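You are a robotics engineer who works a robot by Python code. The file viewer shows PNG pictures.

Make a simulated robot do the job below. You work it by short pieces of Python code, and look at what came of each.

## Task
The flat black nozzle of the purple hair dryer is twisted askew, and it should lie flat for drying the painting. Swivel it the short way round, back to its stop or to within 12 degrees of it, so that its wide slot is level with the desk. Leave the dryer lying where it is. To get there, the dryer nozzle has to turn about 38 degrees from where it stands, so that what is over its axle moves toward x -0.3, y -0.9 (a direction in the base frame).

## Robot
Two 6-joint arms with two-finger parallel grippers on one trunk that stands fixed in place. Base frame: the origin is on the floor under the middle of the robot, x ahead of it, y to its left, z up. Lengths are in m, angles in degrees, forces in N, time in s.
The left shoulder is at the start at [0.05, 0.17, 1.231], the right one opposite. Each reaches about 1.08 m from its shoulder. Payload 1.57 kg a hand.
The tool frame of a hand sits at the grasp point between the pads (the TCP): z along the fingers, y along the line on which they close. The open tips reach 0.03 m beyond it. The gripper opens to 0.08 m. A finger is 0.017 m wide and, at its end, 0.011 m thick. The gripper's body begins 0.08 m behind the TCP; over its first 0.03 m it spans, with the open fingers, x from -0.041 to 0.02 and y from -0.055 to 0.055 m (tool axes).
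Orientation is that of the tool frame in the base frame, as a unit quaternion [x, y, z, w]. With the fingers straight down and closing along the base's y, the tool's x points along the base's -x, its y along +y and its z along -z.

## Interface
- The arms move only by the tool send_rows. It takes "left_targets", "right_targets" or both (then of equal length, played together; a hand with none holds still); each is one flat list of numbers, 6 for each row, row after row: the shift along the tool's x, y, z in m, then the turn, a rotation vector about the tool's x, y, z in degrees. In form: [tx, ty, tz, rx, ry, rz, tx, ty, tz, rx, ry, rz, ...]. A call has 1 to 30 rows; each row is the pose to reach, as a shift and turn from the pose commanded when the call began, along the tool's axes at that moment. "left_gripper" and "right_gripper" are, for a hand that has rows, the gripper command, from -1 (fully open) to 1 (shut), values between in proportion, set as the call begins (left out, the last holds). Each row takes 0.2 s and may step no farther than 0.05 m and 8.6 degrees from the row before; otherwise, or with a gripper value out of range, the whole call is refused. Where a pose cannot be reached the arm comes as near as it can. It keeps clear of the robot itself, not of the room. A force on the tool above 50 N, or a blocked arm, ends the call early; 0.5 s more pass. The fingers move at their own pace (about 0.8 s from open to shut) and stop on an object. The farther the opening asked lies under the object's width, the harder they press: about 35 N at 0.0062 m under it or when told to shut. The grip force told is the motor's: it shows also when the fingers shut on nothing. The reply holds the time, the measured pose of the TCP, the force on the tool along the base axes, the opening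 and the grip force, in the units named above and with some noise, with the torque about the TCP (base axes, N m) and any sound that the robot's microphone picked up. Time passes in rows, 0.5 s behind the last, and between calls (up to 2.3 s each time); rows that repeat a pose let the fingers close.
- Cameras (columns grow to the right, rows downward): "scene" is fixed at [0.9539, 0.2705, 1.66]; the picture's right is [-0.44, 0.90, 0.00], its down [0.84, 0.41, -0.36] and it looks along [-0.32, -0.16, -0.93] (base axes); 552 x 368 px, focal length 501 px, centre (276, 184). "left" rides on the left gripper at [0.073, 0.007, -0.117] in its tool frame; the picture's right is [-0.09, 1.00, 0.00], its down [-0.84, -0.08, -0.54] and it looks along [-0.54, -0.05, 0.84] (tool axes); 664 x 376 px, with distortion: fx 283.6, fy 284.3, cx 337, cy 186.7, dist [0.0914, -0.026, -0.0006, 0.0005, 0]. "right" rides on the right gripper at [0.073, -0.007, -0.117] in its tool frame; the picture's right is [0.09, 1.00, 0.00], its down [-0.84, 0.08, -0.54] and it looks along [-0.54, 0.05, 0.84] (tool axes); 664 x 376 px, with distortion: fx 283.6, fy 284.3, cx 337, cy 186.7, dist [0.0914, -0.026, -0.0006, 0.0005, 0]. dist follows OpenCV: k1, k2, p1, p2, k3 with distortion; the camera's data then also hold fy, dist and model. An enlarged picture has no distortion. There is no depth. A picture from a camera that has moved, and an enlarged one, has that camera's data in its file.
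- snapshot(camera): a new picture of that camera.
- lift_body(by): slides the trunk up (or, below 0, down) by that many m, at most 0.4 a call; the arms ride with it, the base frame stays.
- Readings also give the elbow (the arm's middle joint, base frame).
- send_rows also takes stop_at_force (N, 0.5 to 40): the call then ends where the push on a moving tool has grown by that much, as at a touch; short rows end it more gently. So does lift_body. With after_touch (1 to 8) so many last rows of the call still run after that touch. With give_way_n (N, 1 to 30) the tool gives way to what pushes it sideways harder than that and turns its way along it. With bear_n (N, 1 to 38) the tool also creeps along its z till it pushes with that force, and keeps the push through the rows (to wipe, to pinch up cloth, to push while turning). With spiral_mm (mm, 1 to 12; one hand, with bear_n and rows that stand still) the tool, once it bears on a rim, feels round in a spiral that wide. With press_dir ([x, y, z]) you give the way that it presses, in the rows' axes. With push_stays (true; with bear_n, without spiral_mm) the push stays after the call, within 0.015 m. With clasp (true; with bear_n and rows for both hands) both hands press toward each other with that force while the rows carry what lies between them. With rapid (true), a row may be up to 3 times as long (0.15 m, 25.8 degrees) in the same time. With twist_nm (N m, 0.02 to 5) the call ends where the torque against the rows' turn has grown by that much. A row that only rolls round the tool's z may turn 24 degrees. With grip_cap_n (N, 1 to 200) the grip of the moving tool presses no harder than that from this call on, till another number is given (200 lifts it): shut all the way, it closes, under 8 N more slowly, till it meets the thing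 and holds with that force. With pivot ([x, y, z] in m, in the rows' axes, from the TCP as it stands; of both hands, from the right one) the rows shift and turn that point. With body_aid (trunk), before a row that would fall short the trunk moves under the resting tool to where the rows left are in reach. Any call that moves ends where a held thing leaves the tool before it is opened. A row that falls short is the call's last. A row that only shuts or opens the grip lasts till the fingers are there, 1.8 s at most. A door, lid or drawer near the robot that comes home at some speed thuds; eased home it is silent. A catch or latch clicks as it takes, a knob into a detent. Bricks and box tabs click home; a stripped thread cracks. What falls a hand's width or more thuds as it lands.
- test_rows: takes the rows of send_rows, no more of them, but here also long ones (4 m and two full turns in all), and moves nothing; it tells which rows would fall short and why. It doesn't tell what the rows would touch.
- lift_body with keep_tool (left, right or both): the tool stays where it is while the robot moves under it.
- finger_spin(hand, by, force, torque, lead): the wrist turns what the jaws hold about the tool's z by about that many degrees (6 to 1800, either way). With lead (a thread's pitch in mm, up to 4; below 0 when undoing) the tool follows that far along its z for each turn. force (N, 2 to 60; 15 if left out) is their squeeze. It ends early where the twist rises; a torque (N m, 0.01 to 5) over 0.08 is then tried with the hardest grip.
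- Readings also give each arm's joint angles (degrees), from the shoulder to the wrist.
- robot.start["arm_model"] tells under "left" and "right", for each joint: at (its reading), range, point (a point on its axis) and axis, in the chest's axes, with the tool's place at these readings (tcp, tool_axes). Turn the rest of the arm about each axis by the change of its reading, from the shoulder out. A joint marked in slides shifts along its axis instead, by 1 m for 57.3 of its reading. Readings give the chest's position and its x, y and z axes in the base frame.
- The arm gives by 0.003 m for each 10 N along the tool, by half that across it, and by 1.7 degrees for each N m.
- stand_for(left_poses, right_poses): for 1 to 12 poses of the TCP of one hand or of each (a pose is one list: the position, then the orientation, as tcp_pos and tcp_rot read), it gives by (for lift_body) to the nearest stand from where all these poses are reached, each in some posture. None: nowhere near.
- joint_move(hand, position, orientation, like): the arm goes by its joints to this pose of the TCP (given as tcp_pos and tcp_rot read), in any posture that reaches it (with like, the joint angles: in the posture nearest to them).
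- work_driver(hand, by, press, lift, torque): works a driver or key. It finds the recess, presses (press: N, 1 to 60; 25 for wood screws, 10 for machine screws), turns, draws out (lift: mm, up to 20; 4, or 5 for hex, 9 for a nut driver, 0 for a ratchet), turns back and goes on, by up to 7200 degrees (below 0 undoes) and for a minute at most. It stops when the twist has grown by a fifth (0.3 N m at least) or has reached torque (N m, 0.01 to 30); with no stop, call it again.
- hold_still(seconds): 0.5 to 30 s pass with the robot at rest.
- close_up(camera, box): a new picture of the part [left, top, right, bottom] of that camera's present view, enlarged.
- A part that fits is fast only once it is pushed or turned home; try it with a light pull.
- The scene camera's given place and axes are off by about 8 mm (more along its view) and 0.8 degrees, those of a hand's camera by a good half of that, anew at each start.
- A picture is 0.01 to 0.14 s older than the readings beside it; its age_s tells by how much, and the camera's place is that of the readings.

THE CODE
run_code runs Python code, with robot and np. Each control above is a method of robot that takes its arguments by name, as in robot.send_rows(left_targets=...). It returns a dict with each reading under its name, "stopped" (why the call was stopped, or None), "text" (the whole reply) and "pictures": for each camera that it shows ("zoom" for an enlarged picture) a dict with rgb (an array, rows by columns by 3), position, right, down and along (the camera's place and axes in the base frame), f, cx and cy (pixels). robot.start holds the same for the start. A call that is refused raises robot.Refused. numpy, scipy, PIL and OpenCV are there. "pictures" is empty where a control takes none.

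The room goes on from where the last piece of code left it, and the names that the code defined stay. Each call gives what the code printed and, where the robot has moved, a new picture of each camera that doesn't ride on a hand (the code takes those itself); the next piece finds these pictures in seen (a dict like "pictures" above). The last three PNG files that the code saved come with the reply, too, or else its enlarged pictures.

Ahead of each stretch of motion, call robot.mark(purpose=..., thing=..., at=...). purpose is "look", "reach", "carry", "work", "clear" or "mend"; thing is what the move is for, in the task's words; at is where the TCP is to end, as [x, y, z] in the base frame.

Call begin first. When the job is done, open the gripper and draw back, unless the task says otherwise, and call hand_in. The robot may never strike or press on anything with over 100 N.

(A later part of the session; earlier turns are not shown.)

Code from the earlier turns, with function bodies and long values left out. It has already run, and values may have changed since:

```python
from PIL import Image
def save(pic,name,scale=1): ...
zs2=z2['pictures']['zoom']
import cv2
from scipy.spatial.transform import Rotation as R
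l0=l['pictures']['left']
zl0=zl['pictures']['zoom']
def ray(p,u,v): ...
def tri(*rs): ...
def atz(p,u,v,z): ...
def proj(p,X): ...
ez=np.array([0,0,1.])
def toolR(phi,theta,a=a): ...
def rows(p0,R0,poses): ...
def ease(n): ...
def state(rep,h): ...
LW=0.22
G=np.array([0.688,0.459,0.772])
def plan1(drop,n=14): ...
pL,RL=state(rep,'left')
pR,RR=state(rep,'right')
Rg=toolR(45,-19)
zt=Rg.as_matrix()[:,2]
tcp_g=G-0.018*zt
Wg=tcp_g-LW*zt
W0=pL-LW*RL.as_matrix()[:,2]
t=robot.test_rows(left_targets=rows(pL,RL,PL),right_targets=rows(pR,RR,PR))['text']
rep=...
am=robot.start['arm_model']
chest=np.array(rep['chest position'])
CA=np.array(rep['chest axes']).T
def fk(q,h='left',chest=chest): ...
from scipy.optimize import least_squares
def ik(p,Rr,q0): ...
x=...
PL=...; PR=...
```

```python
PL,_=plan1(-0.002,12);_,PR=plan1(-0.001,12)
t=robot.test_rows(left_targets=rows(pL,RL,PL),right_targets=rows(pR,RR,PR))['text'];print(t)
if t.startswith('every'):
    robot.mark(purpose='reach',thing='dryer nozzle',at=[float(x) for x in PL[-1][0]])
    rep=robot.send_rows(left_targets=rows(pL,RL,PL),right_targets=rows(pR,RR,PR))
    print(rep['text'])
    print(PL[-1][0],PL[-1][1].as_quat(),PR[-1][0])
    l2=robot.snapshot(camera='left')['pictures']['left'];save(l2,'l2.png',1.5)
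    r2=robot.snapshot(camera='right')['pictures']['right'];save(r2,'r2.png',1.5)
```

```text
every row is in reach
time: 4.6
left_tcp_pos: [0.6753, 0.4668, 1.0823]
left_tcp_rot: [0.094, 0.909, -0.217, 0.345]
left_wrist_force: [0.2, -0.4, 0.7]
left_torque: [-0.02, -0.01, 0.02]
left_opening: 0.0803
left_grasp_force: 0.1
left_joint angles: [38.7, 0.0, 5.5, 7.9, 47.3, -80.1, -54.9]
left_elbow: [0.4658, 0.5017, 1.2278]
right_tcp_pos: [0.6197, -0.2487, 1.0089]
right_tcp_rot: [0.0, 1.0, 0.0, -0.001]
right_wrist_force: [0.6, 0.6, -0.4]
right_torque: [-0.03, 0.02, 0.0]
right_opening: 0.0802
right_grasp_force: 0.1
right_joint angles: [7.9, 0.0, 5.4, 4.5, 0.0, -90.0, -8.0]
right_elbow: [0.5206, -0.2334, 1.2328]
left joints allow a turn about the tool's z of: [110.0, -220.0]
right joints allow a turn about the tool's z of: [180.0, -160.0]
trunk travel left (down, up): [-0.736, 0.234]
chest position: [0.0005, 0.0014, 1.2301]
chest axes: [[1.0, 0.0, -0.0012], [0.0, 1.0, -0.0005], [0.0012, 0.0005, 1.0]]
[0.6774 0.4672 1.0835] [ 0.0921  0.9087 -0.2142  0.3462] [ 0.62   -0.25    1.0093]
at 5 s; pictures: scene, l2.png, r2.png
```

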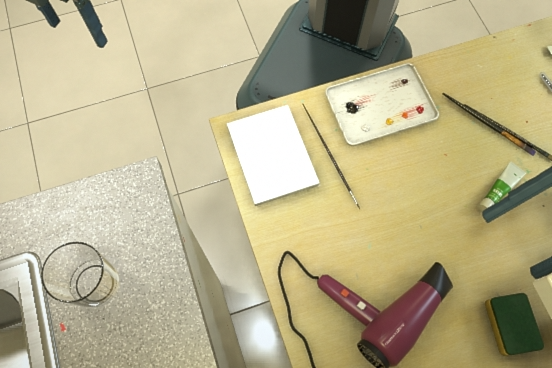

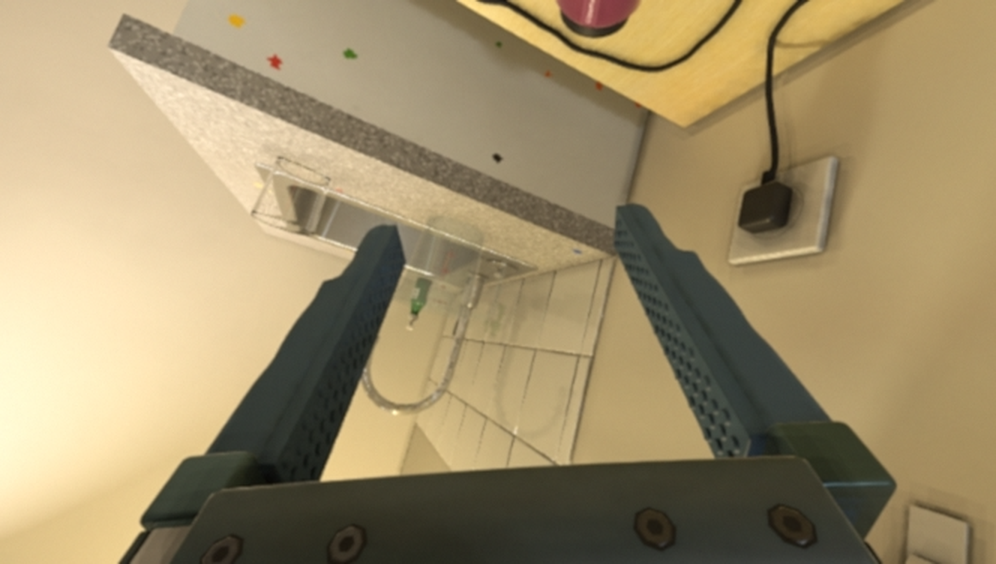

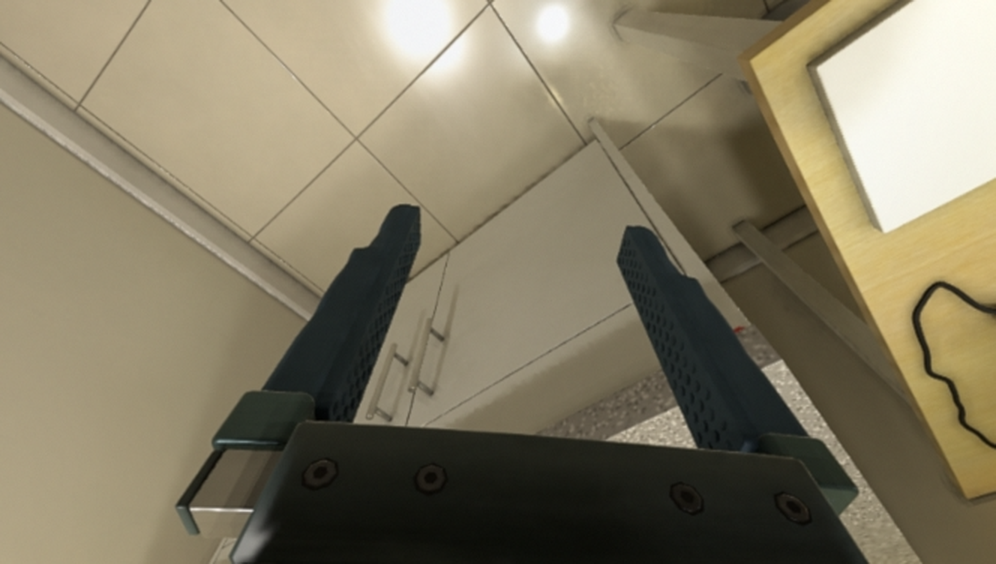

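```python
s_before=seen['scene']
zb=robot.close_up(camera='scene',box=[390,246,482,307])['pictures']['zoom']
robot.mark(purpose='reach',thing='dryer nozzle',at=[0.6753,0.4668,0.844])
rep=robot.lift_body(by=-0.238)
print(rep['text'])
l3=robot.snapshot(camera='left')['pictures']['left'];save(l3,'l3.png',1.5)
zl3=robot.close_up(camera='left',box=[230,0,450,125])['pictures']['zoom'];save(zl3,'zl3.png',1.6)
zs4=robot.close_up(camera='scene',box=[390,215,552,323])['pictures']['zoom'];save(zs4,'zs4.png',2)
```

```text
time: 7.9
left_tcp_pos: [0.675, 0.4662, 0.8444]
left_tcp_rot: [0.094, 0.909, -0.217, 0.345]
left_wrist_force: [0.0, -0.6, 0.0]
left_torque: [0.02, -0.01, -0.02]
left_opening: 0.0803
left_grasp_force: 0.0
left_joint angles: [38.7, 0.0, 5.5, 7.9, 47.3, -80.1, -54.9]
left_elbow: [0.4688, 0.5029, 0.9928]
right_tcp_pos: [0.6196, -0.2494, 0.7716]
right_tcp_rot: [0.0, 1.0, 0.0, -0.001]
right_wrist_force: [0.0, 0.0, -0.2]
right_torque: [0.03, 0.04, 0.01]
right_opening: 0.0802
right_grasp_force: 0.0
right_joint angles: [8.0, 0.0, 5.4, 4.5, 0.0, -90.0, -8.0]
right_elbow: [0.5177, -0.2389, 0.9929]
trunk travel left (down, up): [-0.498, 0.472]
chest position: [0.0011, 0.0, 0.992]
chest axes: [[1.0, 0.0, -0.0012], [0.0, 1.0, -0.0004], [0.0012, 0.0004, 1.0]]
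at 8 s; pictures: scene, l3.png, zl3.png, zs4.png
```

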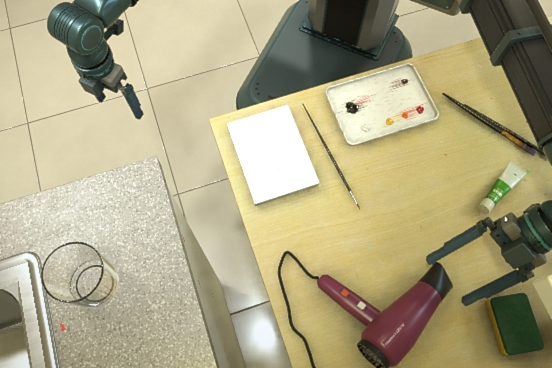

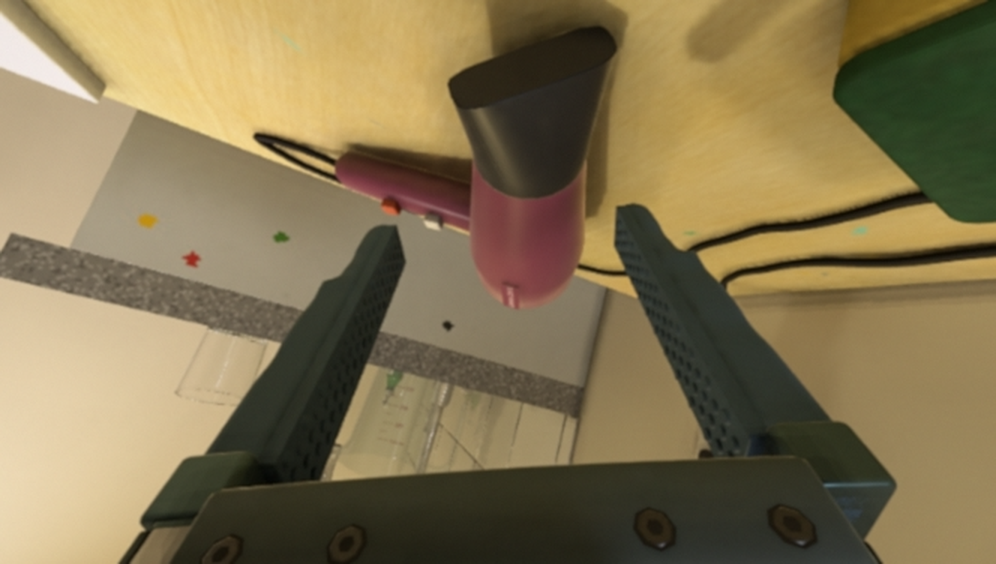

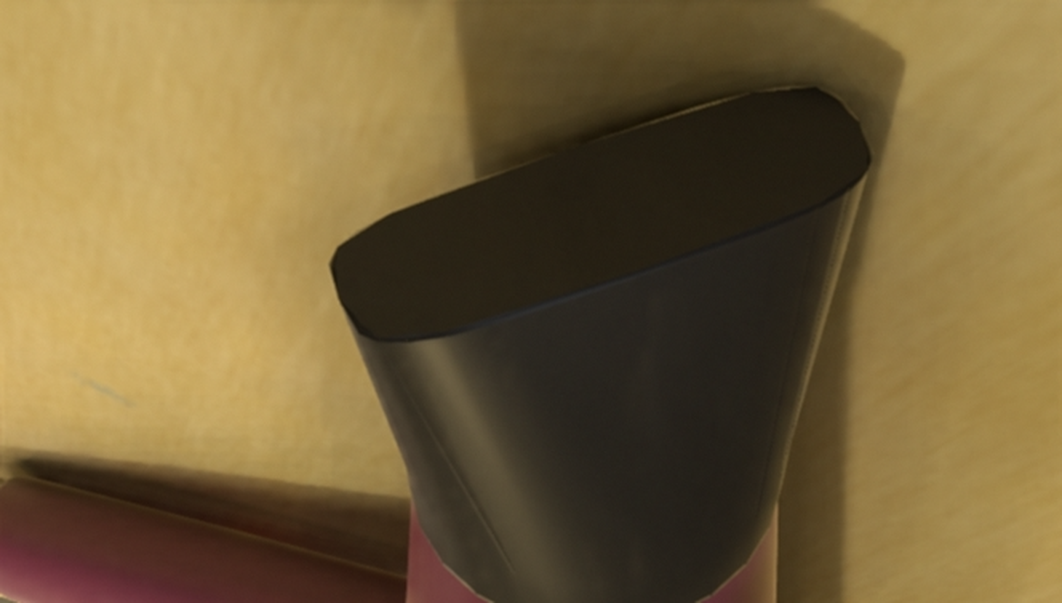

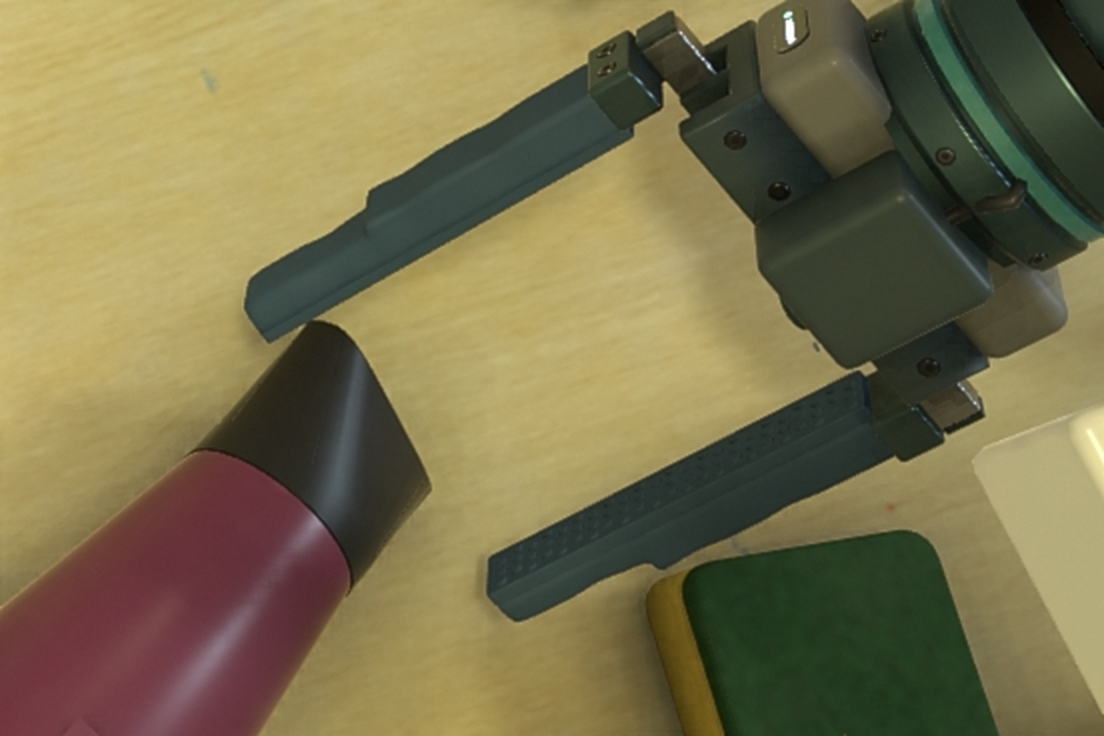

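```python
zl3b=robot.close_up(camera='left',box=[270,95,440,215])['pictures']['zoom'];save(zl3b,'zl3b.png',1.6)
zl3c=robot.close_up(camera='left',box=[230,100,450,225])['pictures']['zoom'];save(zl3c,'zl3c.png',1.6)
save(zb,'zb.png',2)
print({k:v for k,v in zl3.items() if k!='rgb'},zl3['rgb'].shape)
```

```text
{'position': array([0.5532, 0.5269, 0.8712]), 'right': array([ 0.3879,  0.883 , -0.2641]), 'down': array([0.2799, 0.1602, 0.9466]), 'along': array([ 0.8781, -0.4412, -0.185 ]), 'f': 870.4, 'cx': 323.3, 'cy': 557.4, 'age_s': 0.035} (377, 664, 3)
at 8 s; pictures: zl3b.png, zl3c.png, zb.png
```

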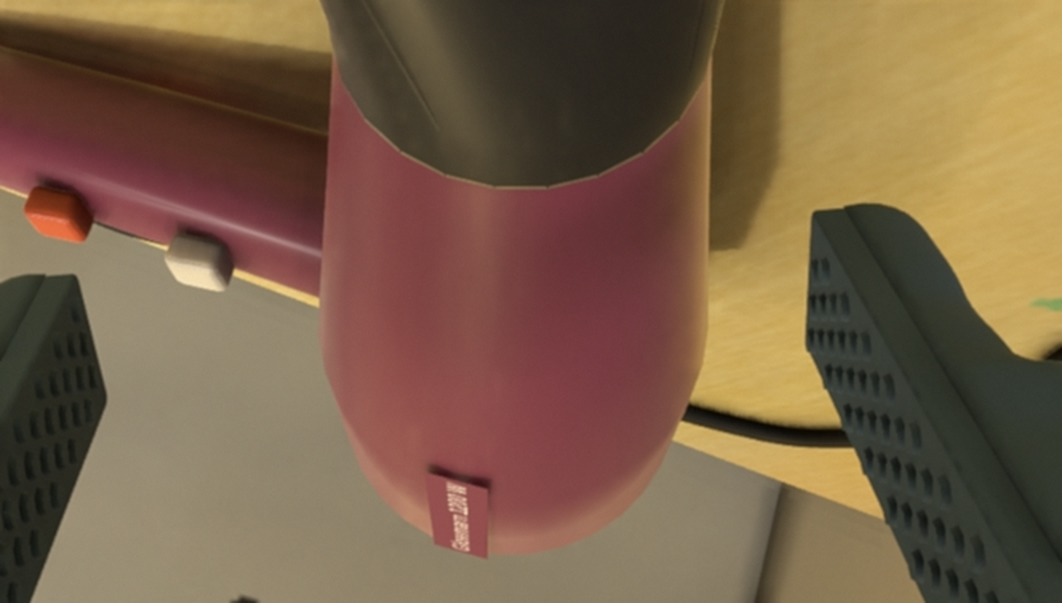

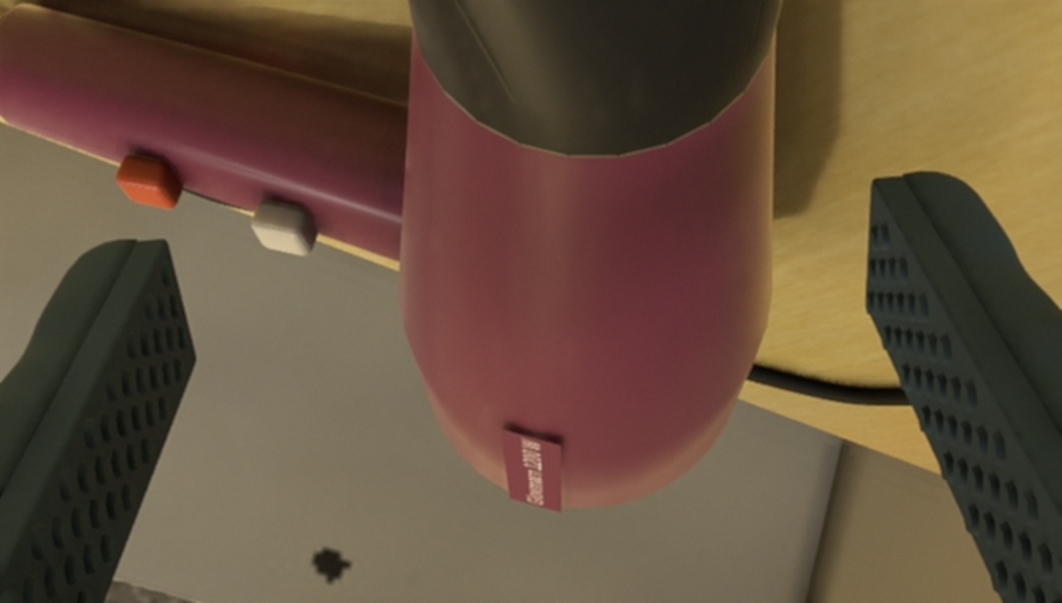

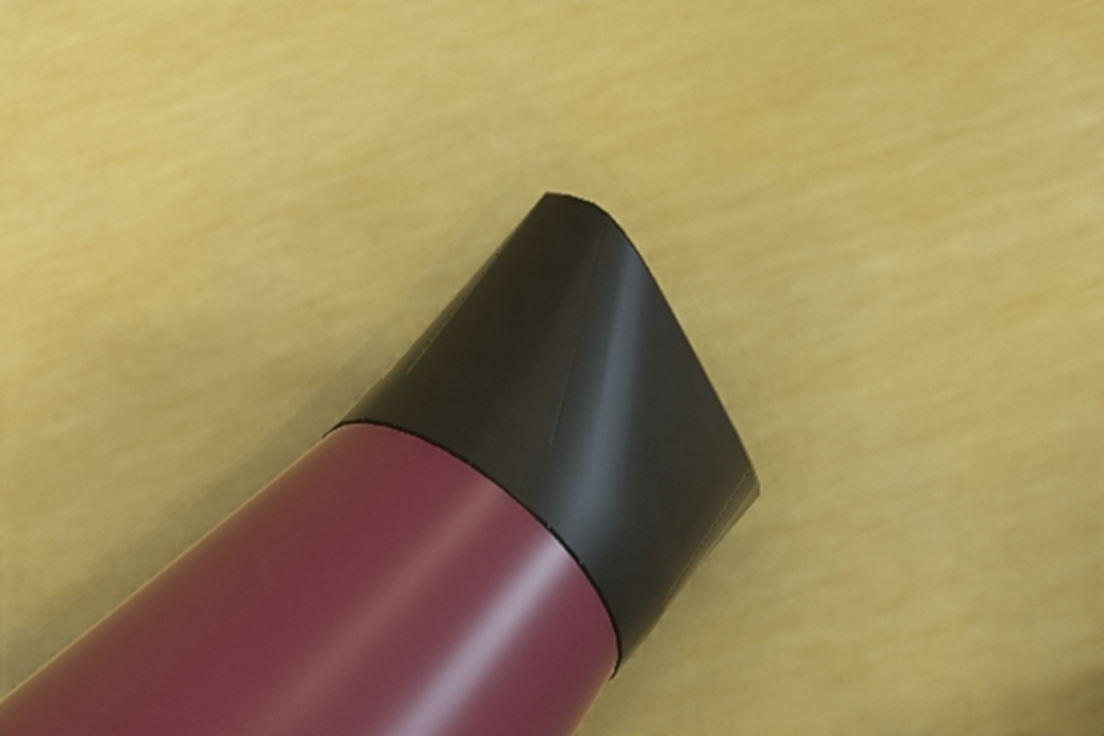

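```python
pL,RL=state(rep,'left')
tips=np.array([[x,y,0.03] for y in (-0.04,0.04) for x in (0.0085,-0.0085)])
TW=pL+RL.apply(tips)
def pj(p,X,k): return (proj(p,X)+0.5)*k-0.5
print(pj(zl3c,TW,1.6));print(pj(zs4,TW,2))
tipL=np.array([(331,264),(337,248),(390,214),(480,179),(580,143),(680,112),(755,91),(816,86),(838,99),(860,124),(871,158),(866,175),(835,200),(760,231),(660,268),(560,298),(470,326),(420,340),(378,341),(360,332),(340,300)],float)
ringL=np.array([(333,60),(345,90),(364,120),(400,151),(446,175),(496,186),(548,187),(598,175),(644,153),(681,119),(705,78)],float)
ringS=np.array([(322,435),(345,422),(365,419),(410,431),(470,463),(520,500),(550,527),(583,566),(608,608),(619,645),(619,664),(612,680)],float)
tipS=np.array([(547,192),(572,194),(597,204),(620,227),(645,265),(680,327),(720,402),(750,461),(759,485)],float)
tt=np.linspace(0,2*np.pi,721)
def frame(azd,pit):
    aa=np.array([np.cos(np.radians(azd))*np.cos(np.radians(pit)),np.sin(np.radians(azd))*np.cos(np.radians(pit)),np.sin(np.radians(pit))])
    ss=np.cross(aa,ez);ss/=np.linalg.norm(ss);return aa,ss,np.cross(ss,aa)
def curves(x):
    C=x[:3];aa,ss,nn=frame(x[3],x[4]);r0_,L,A,B,ex,psi=x[5:11]
    ring=C+r0_*(np.outer(np.cos(tt),ss)+np.outer(np.sin(tt),nn))
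    w=-np.cos(np.radians(psi))*ss+np.sin(np.radians(psi))*nn;m=np.cross(aa,w)
    rr=(np.abs(np.cos(tt))**ex+np.abs(np.sin(tt))**ex)**(-1/ex)
    tip=C+L*aa+np.outer(A*rr*np.cos(tt),w)+np.outer(B*rr*np.sin(tt),m)
    return ring,tip
def dist(P,Cv):
    A_=Cv[:-1];D=Cv[1:]-A_
    t=np.clip(((P[:,None]-A_)*D).sum(2)/((D*D).sum(1)+1e-12),0,1)
    return np.linalg.norm(P[:,None]-(A_+t[...,None]*D),axis=2).min(1)
def res(x):
    ring,tip=curves(x)
    return np.r_[dist(tipL,pj(zl3,tip,1.6))/2,dist(ringL,pj(zl3b,ring,1.6))/2,dist(ringS,pj(zb,ring,2))/2,dist(tipS,pj(zb,tip,2))/2]
x0=np.array([0.7106,0.4517,0.772,160.5,0,0.026,0.043,0.03,0.01,3,35])
f=least_squares(res,x0,x_scale=[.001]*3+[1,1,.001,.001,.001,.001,.3,1]);xf=f.x
print(xf,np.sqrt(np.mean(f.fun**2)))
print('orange',tri(ray(zs2,144,170),ray(zl0,292/1.5,173/1.5),ray(zl3c,145/1.6,185/1.6)))
print('white',tri(ray(zs2,188,204),ray(zl0,414/1.5,194/1.5),ray(zl3c,280/1.6,232/1.6)))
print('W',tri(ray(zs2,297,254),ray(zl0,743/1.5,210/1.5),ray(zl3c,533/1.6,442/1.6)))
print('G',tri(ray(zs2,253,305),ray(zl0,647/1.5,380/1.5),ray(zl3c,535/1.6,499/1.6)))
print('spot',tri(ray(zs2,210,47),ray(l3,290/1.5,42/1.5)))
print('spot2',tri(ray(l0,912/1.5,143/1.5),ray(l3,861/1.5,231/1.5)))
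```

```text
[[176.0273 235.997 ]
 [207.3497 360.8882]
 [866.0621 175.4531]
 [860.1078 306.6698]]
[[258.1371 286.1836]
 [252.1798 321.4108]
 [464.4102 525.4885]
 [462.1184 564.7089]]
[  0.7115   0.4454   0.7769 164.7144  -6.5504   0.0262   0.0458   0.0296
   0.0098   5.1597  33.0801] 7.016646471160743
orange (array([0.7774, 0.314 , 0.7871]), [0.00466642252071091, 0.0010927846013056802, 0.0037682406650476202])
white (array([0.7856, 0.3474, 0.7912]), [0.0051704198317393405, 0.0013275868153845394, 0.004069981255023133])
W (array([0.7913, 0.4156, 0.8246]), [0.004998837516945187, 0.0021869184455257013, 0.0034260592914049513])
G (array([0.8317, 0.4011, 0.8299]), [0.005320995182946372, 0.0017338859554739145, 0.004035834070573948])
spot (array([0.6705, 0.3258, 0.7508]), [0.0035300487407957317, 0.003530048740795889])
spot2 (array([0.8859, 0.5772, 0.7065]), [0.028856138211172725, 0.028856138211172836])
at 8 s; pictures: none, as the robot has not moved
```

```python
def adj(p,e):
    q=dict(p);M=np.stack([p['right'],p['down'],p['along']],1)
    M2=M@R.from_rotvec(np.radians(e[3:6])).as_matrix()
    q['position']=np.array(p['position'])+M@e[:3];q['right'],q['down'],q['along']=M2.T
    return q
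feats={'orange':[('S',zs2,1,(144,170)),('L',zl0,1.5,(292,173)),('L',zl3c,1.6,(145,187))],
 'white':[('S',zs2,1,(188,204)),('L',zl0,1.5,(414,194)),('L',zl3c,1.6,(278,234))],
 'W':[('S',zs2,1,(297,254)),('L',zl0,1.5,(743,210)),('L',zl3c,1.6,(533,442))],
 'G':[('S',zs2,1,(253,305)),('L',zl0,1.5,(647,380)),('L',zl3c,1.6,(535,499))],
 'spot':[('S',zs2,1,(210,47)),('L',l3,1.5,(290,42))],
 'spot2':[('S',zs4,2,(208,80)),('L',zl3,1.6,(103,390))],
 'cord':[('S',zs2,1,(74,131)),('L',zl0,1.5,(88,148)),('L',l3,1.5,(335,170))],
 'canvas':[('S',s_before,1,(318,183)),('L',l3,1.5,(97,102))],
}
del feats['spot2'],feats['canvas'],feats['cord']
names=list(feats)
F0=np.array([tri(*[ray(p,u/k,v/k) for _,p,k,(u,v) in feats[n]])[0] for n in names])
tipsL=np.array([(165,240),(196,360),(873,180),(867,310)],float)
tipsS=np.array([(490,557),(488,595)],float)
def res2(y):
    x=y[:11];eS=y[11:17];eL=y[17:23];g=y[23:25];F=y[25:].reshape(-1,3)
    E={'S':eS,'L':eL}
    ring,tip=curves(x)
    out=[dist(tipL,pj(adj(zl3,eL),tip,1.6))/2.5,dist(ringL,pj(adj(zl3b,eL),ring,1.6))/2,dist(ringS,pj(adj(zb,eS),ring,2))/2,dist(tipS,pj(adj(zb,eS),tip,2))/2.5]
    tp=np.array([[xx,yy*(0.04+g[0]),0.03+g[1]] for yy in (-1,1) for xx in (0.0085,-0.0085)]);T=pL+RL.apply(tp)
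    out+=[((pj(adj(zl3c,eL),T,1.6)-tipsL)/3).ravel(),((pj(adj(zs4,eS),T[2:],2)-tipsS)/3).ravel(),((pj(adj(zs4,eS),T[1:2],2)-[268,342])/6).ravel()]
    for n,X in zip(names,F):
        for c,p,k,uv in feats[n]:
            out.append((pj(adj(p,E[c]),X,k)[0]-uv)/(1.5 if c=='S' else 4))
    out+=[eS[:3]/0.007,eS[3:]/0.6,eL[:3]/0.003,eL[3:]/0.4,g/0.001]
    return np.concatenate(out)
y0=np.r_[x0,np.zeros(14),F0.ravel()]
sc=np.r_[[.001]*3,1,1,.001,.001,.001,.001,.3,1,[.001]*3,[.1]*3,[.001]*3,[.1]*3,.001,.001,[.001]*F0.size]
f=least_squares(res2,y0,x_scale=sc,loss='soft_l1');y=f.x
sd=np.sqrt(np.diag(np.linalg.inv(f.jac.T@f.jac)))
print('noz',y[:11],'\nsd',sd[:11]);print('eS',y[11:17],'eL',y[17:23],y[23:25]);print(dict(zip(names,y[25:].reshape(-1,3))));print(np.sqrt(np.mean(f.fun**2)));print(f.fun.round(1))
eS=y[11:17];eL=y[17:23];xn=y[:11]
def overlay(p,e,k,cs,name):
    im=cv2.resize(p['rgb'].astype('uint8'),None,fx=k,fy=k,interpolation=cv2.INTER_CUBIC)
    for c in cs:
        for u,v in pj(adj(p,e),c,k):
            if abs(u)<5000 and abs(v)<5000: cv2.circle(im,(int(round(u)),int(round(v))),1,(0,255,0),-1)
    Image.fromarray(im).save(name)
aa,ss,nn=frame(xn[3],xn[4])
axl=xn[:3]+np.outer(np.linspace(-0.18,0.06,40),aa)
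cs=[c[::8] for c in curves(xn)]+[axl]
overlay(l3,eL,2,cs,'o1.png');overlay(zs2,eS,2,cs,'o2.png');overlay(zl0,eL,1.5,cs,'o3.png')
```

```text
code14:19: RuntimeWarning: overflow encountered in power
  rr=(np.abs(np.cos(tt))**ex+np.abs(np.sin(tt))**ex)**(-1/ex)
code14:19: RuntimeWarning: divide by zero encountered in power
  rr=(np.abs(np.cos(tt))**ex+np.abs(np.sin(tt))**ex)**(-1/ex)
code14:20: RuntimeWarning: invalid value encountered in multiply
  tip=C+L*aa+np.outer(A*rr*np.cos(tt),w)+np.outer(B*rr*np.sin(tt),m)
code14:20: RuntimeWarning: invalid value encountered in add
  tip=C+L*aa+np.outer(A*rr*np.cos(tt),w)+np.outer(B*rr*np.sin(tt),m)
noz [  0.7085   0.4426   0.7772 160.1631  -6.758    0.0256   0.0448   0.03
   0.0092   4.0918  37.4353] 
sd [0.0007 0.0005 0.0006 0.3706 0.5156 0.0002 0.0003 0.0003 0.0002 0.2937
 0.4464]
eS [ 0.0001 -0.0003  0.007   0.3915 -0.1093  0.2347] eL [-0.     -0.0006 -0.0005 -0.1152  0.1341 -0.2534] [ 0.0012 -0.0001]
{'orange': array([0.7753, 0.3118, 0.7887]), 'white': array([0.7833, 0.345 , 0.7928]), 'W': array([0.7889, 0.4134, 0.8254]), 'G': array([0.8289, 0.399 , 0.8306]), 'spot': array([0.6685, 0.3218, 0.7508])}
0.40538735537377263
[ 0.5  0.1  0.4  0.2  0.7  0.   0.2  0.4  0.7  0.7  0.8  0.   0.7  0.1
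  0.8  0.9  1.   0.2  0.4  0.   0.2  0.5  0.1  0.4  0.3  0.2  0.6  0.1
  0.2  0.5  0.3  0.   0.   0.8  0.2  0.1  0.2  0.1  0.6  0.4  0.1  0.6
  0.3  0.5  0.2  1.   0.6  0.   0.4  0.3  0.2  0.1  0.3  0.  -0.6  0.1
  0.8  0.1 -0.2 -0.3  0.   0.  -0.3  0.1  0.3  0.   0.2  0.2  0.2 -0.5
 -0.4  0.1  0.2 -0.  -0.4 -0.4 -0.2  0.6  0.3  0.1  0.   0.4  0.4 -0.3
 -0.4 -0.1 -0.1 -0.1 -0.1  0.2  0.1  0.   0.  -0.1 -0.   0.  -0.   1.
  0.7 -0.2  0.4 -0.  -0.2 -0.2 -0.3  0.3 -0.6  1.2 -0.1]
at 8 s; pictures: o1.png, o2.png, o3.png
```

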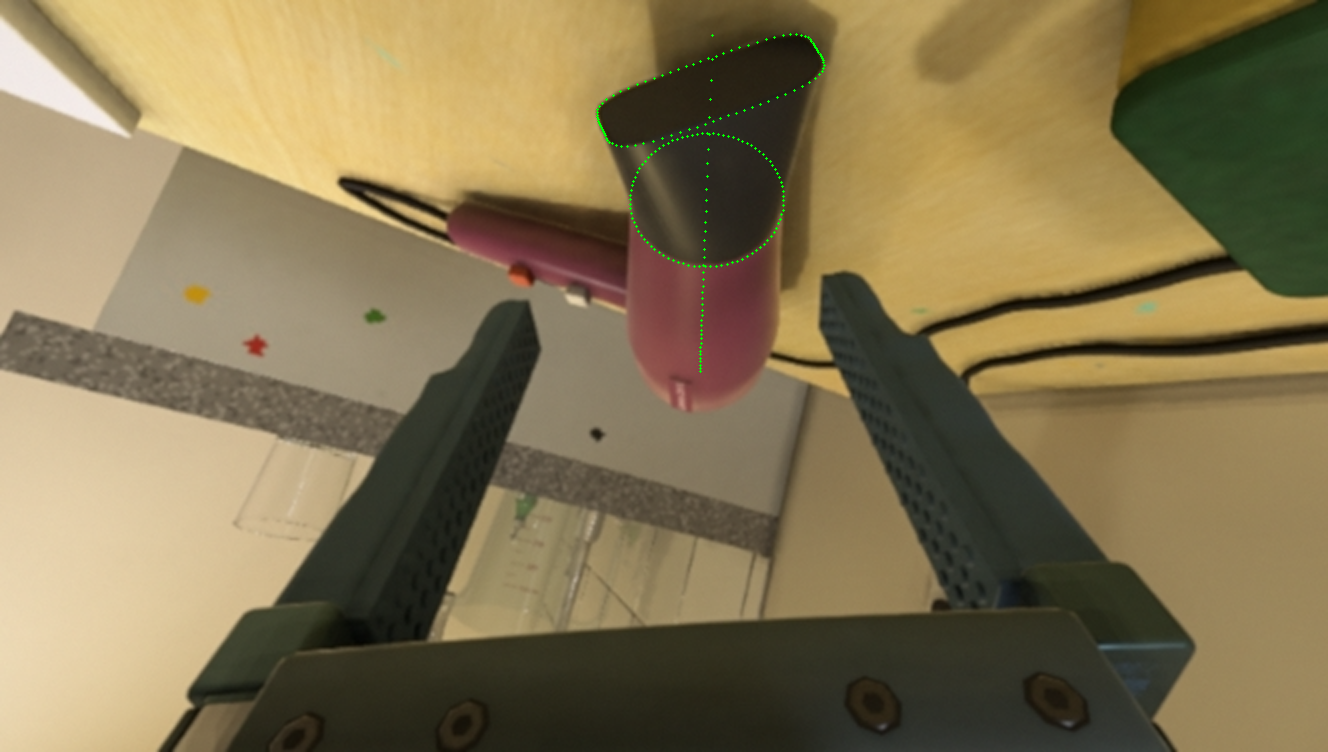

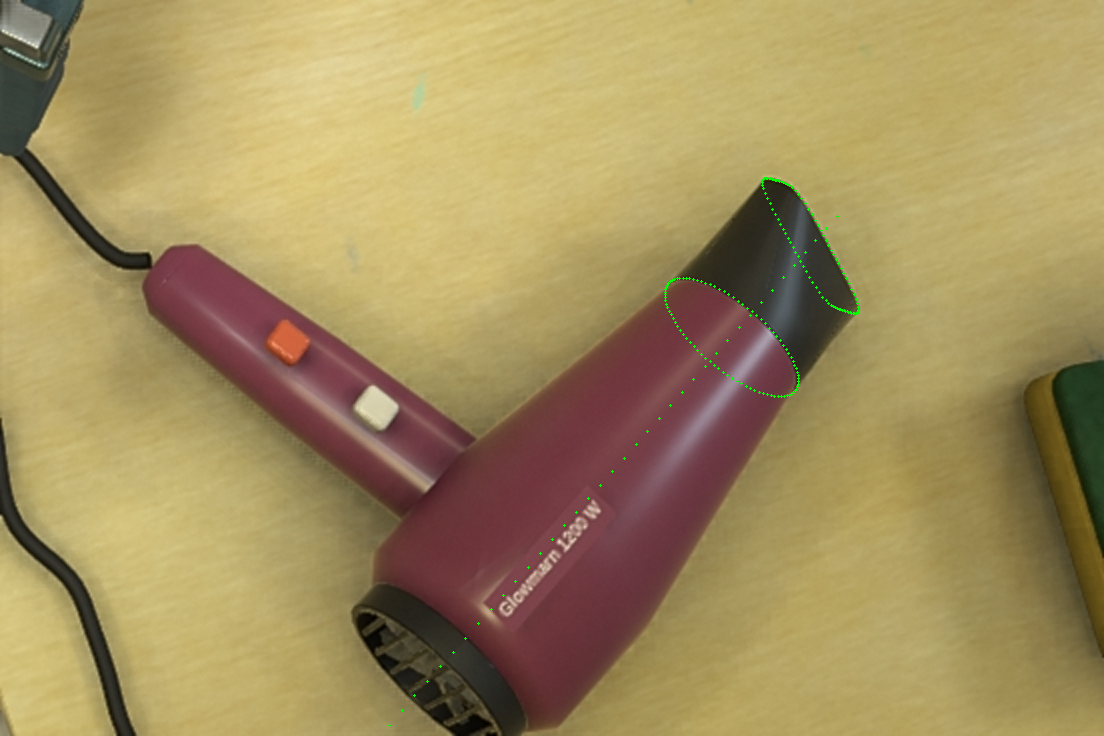

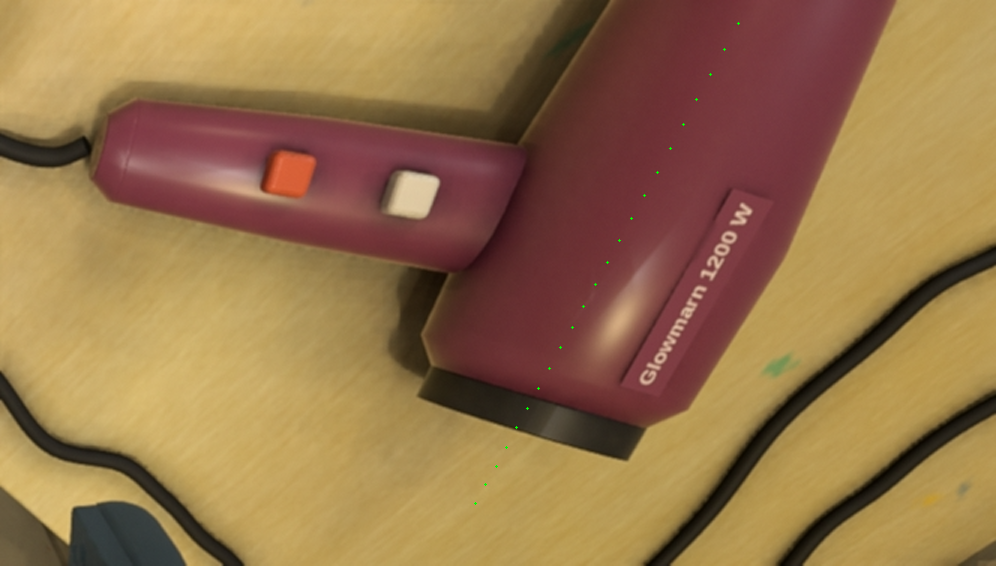

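```python
from scipy.optimize import brentq
C=xn[:3].copy();DESK=0.7505
ring,tip=curves(xn);print('lowest',ring[:,2].min(),tip[:,2].min())
def grasp(phi,th,u,depth):
    Rg=toolR(phi,th,aa);M=Rg.as_matrix()
    ng=R.from_rotvec(-aa*np.radians(th)).apply(nn)
    corner=C+u*aa-depth*ng
    return corner-0.0085*M[:,0]-0.03*M[:,2],Rg
def low(p,Rr,op):
    pts=np.array([[x,sg*(op/2+t_),0.03] for x in(-0.0085,0.0085) for sg in(-1,1) for t_ in (0,0.011)])
    return (p+Rr.apply(pts))[:,2].min()-DESK
def turn(p0,R0,Gp,angles,lift=None):
    Wz=(p0-LW*R0.as_matrix()[:,2])[2];g=R0.inv().apply(Gp-p0);out=[];tw=[]
    for i,an in enumerate(angles):
        Gi=Gp+(0 if lift is None else lift[i])*ez
        def pose(d):
            Rr=R.from_rotvec(-aa*np.radians(an))*R0*R.from_rotvec([0,np.radians(d),0])
            return Gi-Rr.apply(g),Rr
        d=brentq(lambda d:(pose(d)[0]-LW*pose(d)[1].as_matrix()[:,2])[2]-Wz,-15,15)
        out.append(pose(d));tw.append(d)
    return out,np.array(tw)
for phi in (32,38):
  for th in (-14,-16,-18,-20):
    p,Rg=grasp(phi,th,0.021,0.007)
    P,tw=turn(p,Rg,C+0.026*aa,np.linspace(0,37.5,9))
    print(phi,th,p,'open clr %.4f'%low(p,Rg,0.068),'end clr %.4f'%low(*P[-1],0.055),'end open %.4f'%low(*P[-1],0.068),tw.round(1))
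for dz in (-0.004,-0.003,-0.002,0.002,0.003,0.004):
    print(dz,robot.test_rows(left_targets=rows(pL,RL,[(pL+dz*ez,RL)]))['text'][:60])
```

```text
lowest 0.7517234716578705 0.7498454466292672
32 -14 [0.6802 0.4587 0.7958] open clr 0.0066 end clr 0.0021 end open -0.0004 [-0.  -1.4 -2.1 -2.4 -2.1 -1.3  0.   2.1  5. ]
32 -16 [0.6805 0.4595 0.7956] open clr 0.0052 end clr 0.0035 end open 0.0011 [-0.  -1.6 -2.6 -3.1 -3.  -2.5 -1.4  0.3  2.8]
32 -18 [0.6808 0.4602 0.7953] open clr 0.0038 end clr 0.0048 end open 0.0027 [-0.  -1.8 -3.  -3.7 -3.9 -3.5 -2.7 -1.3  0.7]
32 -20 [0.6811 0.4609 0.7951] open clr 0.0024 end clr 0.0062 end open 0.0042 [ 0.  -2.1 -3.5 -4.3 -4.7 -4.6 -4.  -2.9 -1.2]
38 -14 [0.6774 0.4595 0.7944] open clr 0.0066 end clr 0.0022 end open -0.0004 [-0.  -1.1 -1.8 -2.  -1.8 -1.1  0.   1.7  4. ]
38 -16 [0.6776 0.4602 0.7942] open clr 0.0052 end clr 0.0035 end open 0.0011 [-0.  -1.3 -2.1 -2.5 -2.5 -2.  -1.1  0.3  2.3]
38 -18 [0.6779 0.4609 0.794 ] open clr 0.0038 end clr 0.0048 end open 0.0027 [-0.  -1.5 -2.5 -3.1 -3.2 -2.9 -2.2 -1.1  0.6]
38 -20 [0.6782 0.4615 0.7937] open clr 0.0024 end clr 0.0062 end open 0.0042 [-0.  -1.7 -2.9 -3.6 -3.9 -3.8 -3.3 -2.4 -1. ]
-0.004 left hand would fall short: row 1 (row 1: the arm can't take
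-0.003 every row is in reach
-0.002 every row is in reach
0.002 every row is in reach
0.003 every row is in reach
0.004 left hand would fall short: row 1 (row 1: the arm can't take
at 8 s; pictures: scene
```

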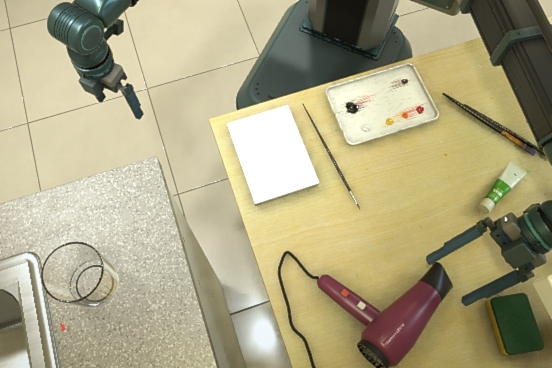

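```python
pg,Rg=grasp(38,-18,0.021,0.007)
W0=pL-LW*RL.as_matrix()[:,2];Wg=pg-LW*Rg.as_matrix()[:,2]
drop=W0[2]-Wg[2];print('drop',drop)
dR=(RL.inv()*Rg).as_rotvec();P=[]
for e in ease(3):
    Rr=RL*R.from_rotvec(dR*e);W=W0+(Wg+drop*ez-W0)*e
    P.append((W+LW*Rr.as_matrix()[:,2],Rr))
t=robot.test_rows(left_targets=rows(pL,RL,P))['text'];print(t)
if t.startswith('every'):
    robot.mark(purpose='reach',thing='dryer nozzle',at=[float(x) for x in pg])
    rep=robot.send_rows(left_targets=rows(pL,RL,P),left_gripper=-0.70)
    p1,R1=state(rep,'left')
    print(p1,P[-1][0],np.degrees((R1.inv()*Rg).as_rotvec()),rep['left_opening'],rep['stopped'])
    if rep['stopped'] is None and np.linalg.norm((p1-pg)[:2])<0.002:
        rep=robot.lift_body(by=float(pg[2]-p1[2]),stop_at_force=4)
        print(rep['text']);print(pg,Rg.as_quat())
l4=robot.snapshot(camera='left')['pictures']['left'];save(l4,'l4.png',1.5)
zl4=robot.close_up(camera='left',box=[220,95,460,231])['pictures']['zoom'];save(zl4,'zl4.png',1.6)
zs5=robot.close_up(camera='scene',box=[390,235,510,315])['pictures']['zoom'];save(zs5,'zs5.png',2)
```

```text
drop 0.049638209371869024
every row is in reach
[0.6775 0.4613 0.8431] [0.6779 0.4609 0.8436] [0.4237 0.1798 0.288 ] 0.0679 None
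time: 12.2
left_tcp_pos: [0.6769, 0.4613, 0.7948]
left_tcp_rot: [0.112, 0.908, -0.211, 0.346]
left_wrist_force: [0.0, 0.1, 0.7]
left_torque: [-0.01, 0.0, 0.04]
left_opening: 0.0679
left_grasp_force: 0.0
left_joint angles: [38.1, 0.0, 5.6, 7.9, 46.9, -80.2, -56.6]
left_elbow: [0.4731, 0.5009, 0.9439]
right_tcp_pos: [0.6184, -0.2506, 0.7214]
right_tcp_rot: [0.0, 1.0, 0.0, -0.001]
right_wrist_force: [-0.9, -0.1, -0.6]
right_torque: [0.01, 0.0, 0.0]
right_opening: 0.0802
right_grasp_force: 0.1
right_joint angles: [8.0, 0.0, 5.4, 4.5, 0.0, -90.0, -8.0]
right_elbow: [0.5185, -0.2352, 0.9448]
trunk travel left (down, up): [-0.449, 0.521]
chest position: [0.001, 0.0011, 0.9425]
chest axes: [[1.0, 0.0, -0.0013], [0.0, 1.0, -0.0004], [0.0013, 0.0004, 1.0]]
[0.6779 0.4609 0.794 ] [ 0.1158  0.9069 -0.2132  0.3445]
at 12 s; pictures: scene, l4.png, zl4.png, zs5.png
```

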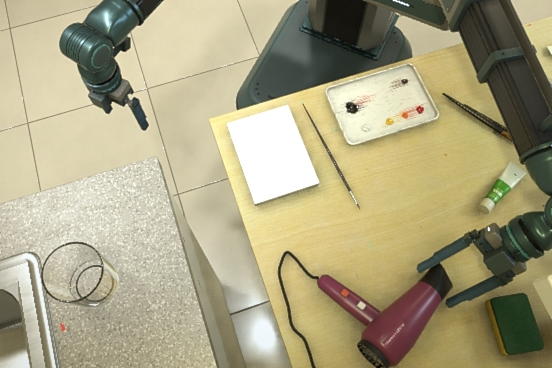

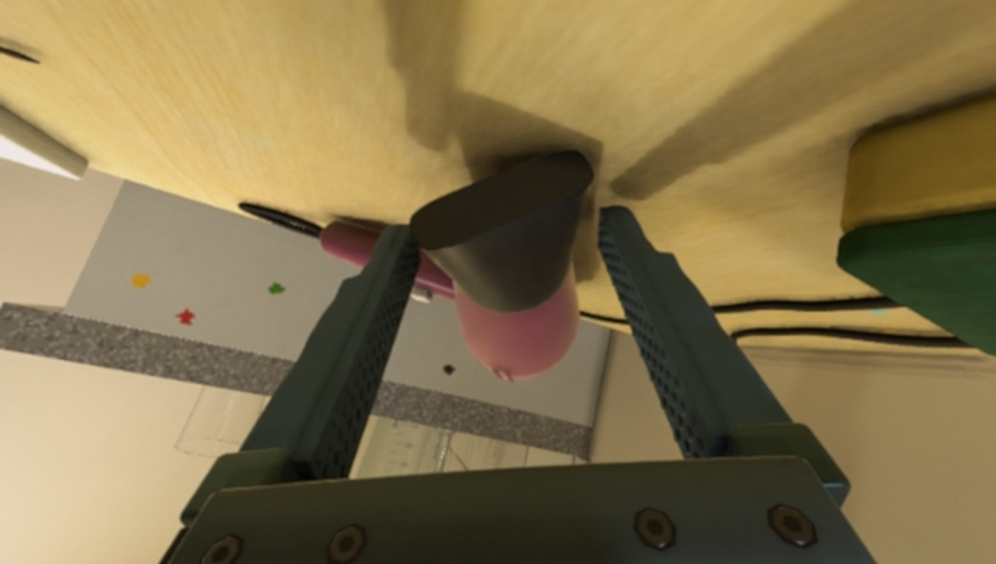

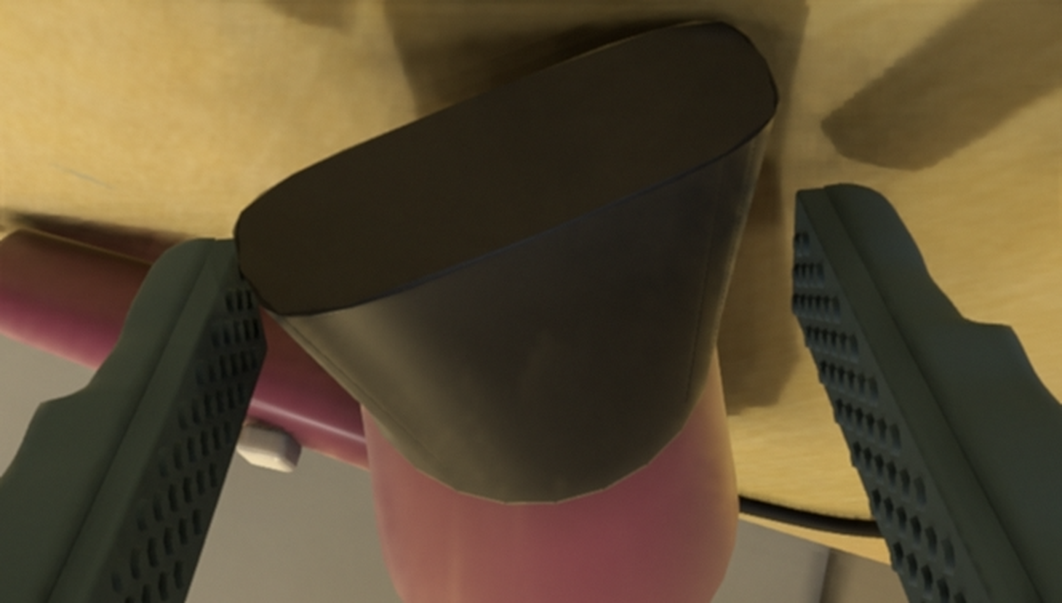

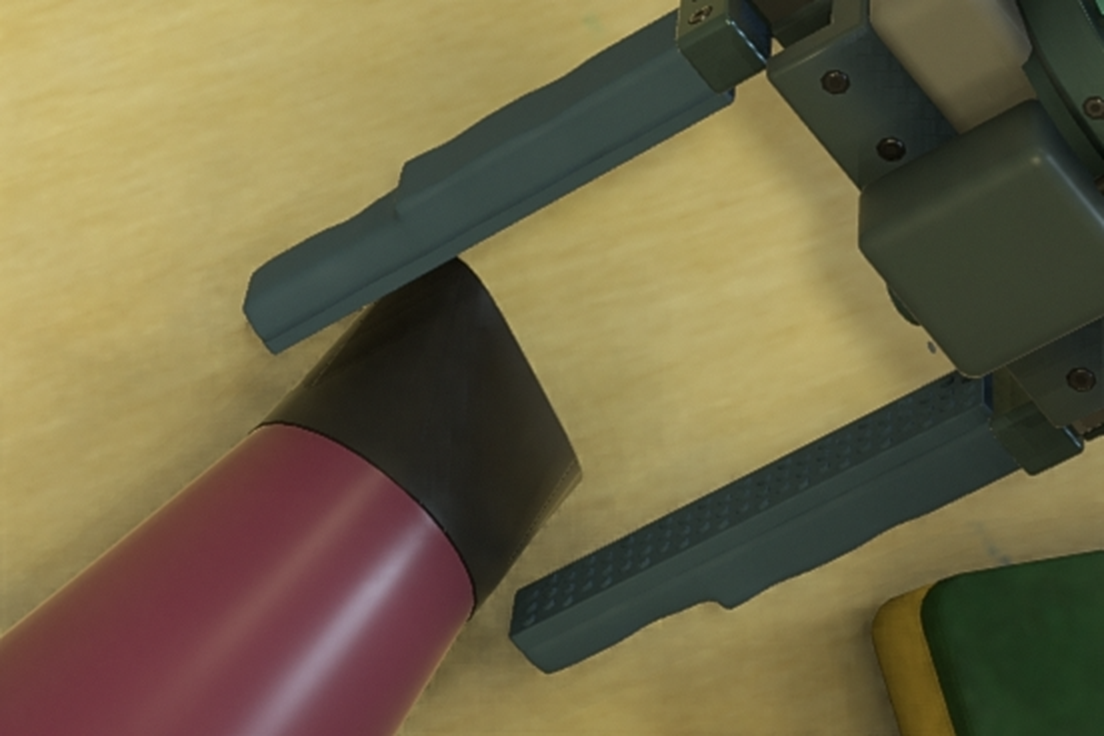

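```python
p1,R1=state(rep,'left')
cs=[c[::8] for c in curves(xn)]+[axl]
overlay(zl4,eL,1.6,cs,'o1.png');overlay(zs5,eS,2,cs,'o2.png')
for u in (0,0.026,0.045): print(u,R1.inv().apply(C+u*aa-p1))
T=p1+R1.apply(np.array([[x,y,0.03] for y in (-0.028,0.028) for x in (0.0085,-0.0085)]))
ng=R.from_rotvec(-aa*np.radians(-18)).apply(nn)
print((T-C)@aa,(T-C)@ng,low(p1,R1,0.068))
```

```text
0 [-0.0125 -0.0001  0.0388]
0.026 [0.008  0.0001 0.0227]
0.045 [0.0229 0.0003 0.011 ]
[0.0217 0.0083 0.0222 0.0088] [-0.0061  0.0044 -0.006   0.0046] 0.004668371377634872
at 12 s; pictures: o1.png, o2.png
```

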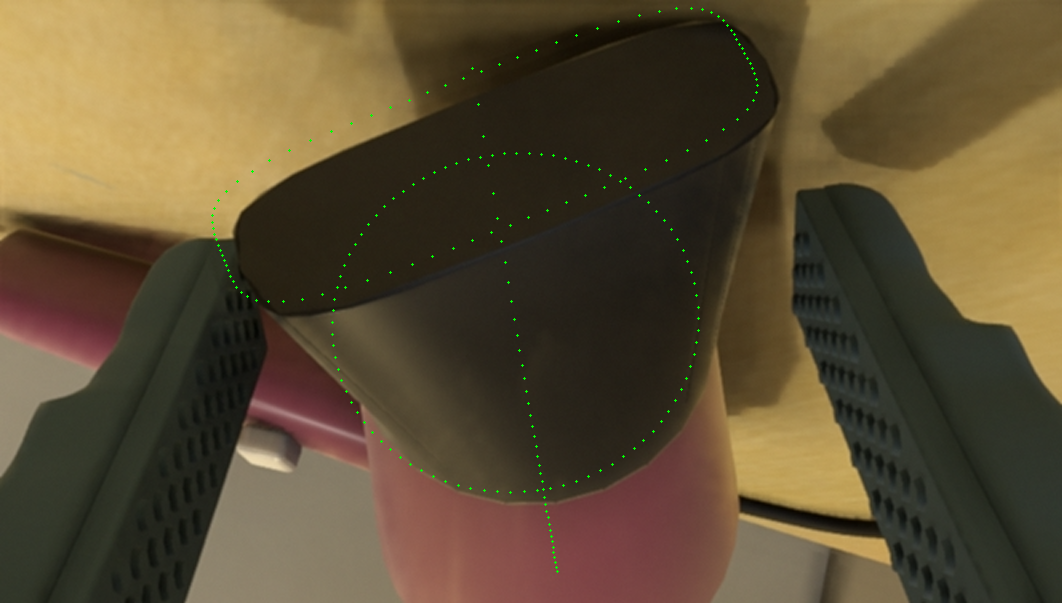

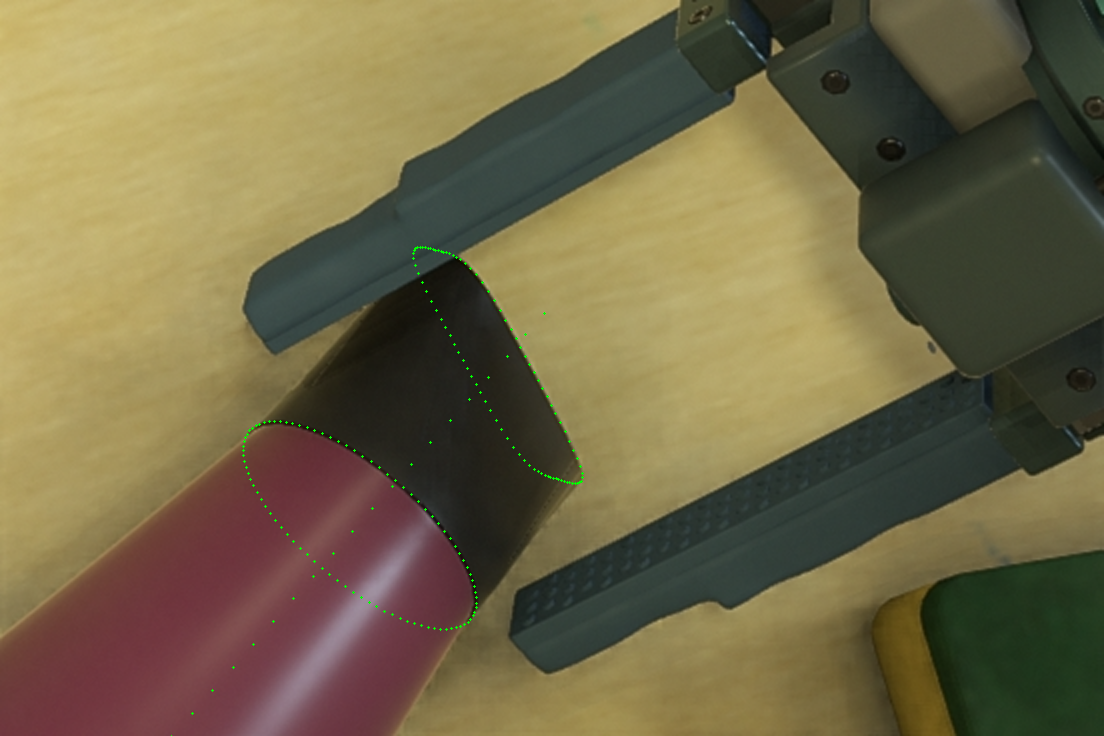

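```python
sh=0.002*ss
P=[(p1+sh,R1)]*5
robot.mark(purpose='reach',thing='dryer nozzle',at=[float(x) for x in p1+sh])
rep=robot.send_rows(left_targets=rows(p1,R1,P),left_gripper=1,grip_cap_n=25)
print(rep['text'])
zl5=robot.close_up(camera='left',box=[220,95,460,231])['pictures']['zoom'];save(zl5,'zl5.png',1.6)
zs6=robot.close_up(camera='scene',box=[390,235,510,315])['pictures']['zoom'];save(zs6,'zs6.png',2)
```

```text
time: 13.9
left_tcp_pos: [0.6785, 0.4635, 0.7958]
left_tcp_rot: [0.111, 0.907, -0.21, 0.347]
left_wrist_force: [-1.7, 4.3, 1.5]
left_mean force: [0.0, 0.01, 0.5]
left_torque: [0.34, 0.03, -0.15]
left_opening: 0.0573
left_grasp_force: 19.6
left_joint angles: [38.2, 0.0, 5.6, 7.9, 47.0, -79.9, -56.7]
left_elbow: [0.47, 0.5011, 0.9436]
right_tcp_pos: [0.6183, -0.2505, 0.7216]
right_tcp_rot: [0.0, 1.0, 0.0, -0.001]
right_wrist_force: [-0.3, 0.3, -0.2]
right_mean force: [0.05, 0.1, 0.07]
right_torque: [-0.02, -0.02, -0.01]
right_opening: 0.0802
right_grasp_force: 0.0
right_joint angles: [8.0, 0.0, 5.4, 4.5, 0.0, -90.0, -8.0]
right_elbow: [0.5185, -0.2352, 0.9448]
left joints allow a turn about the tool's z of: [110.0, -230.0]
trunk travel left (down, up): [-0.449, 0.521]
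chest position: [0.001, 0.0012, 0.9426]
chest axes: [[1.0, 0.0, -0.0013], [0.0, 1.0, -0.0005], [0.0013, 0.0005, 1.0]]
at 15 s; pictures: scene, zl5.png, zs6.png
```

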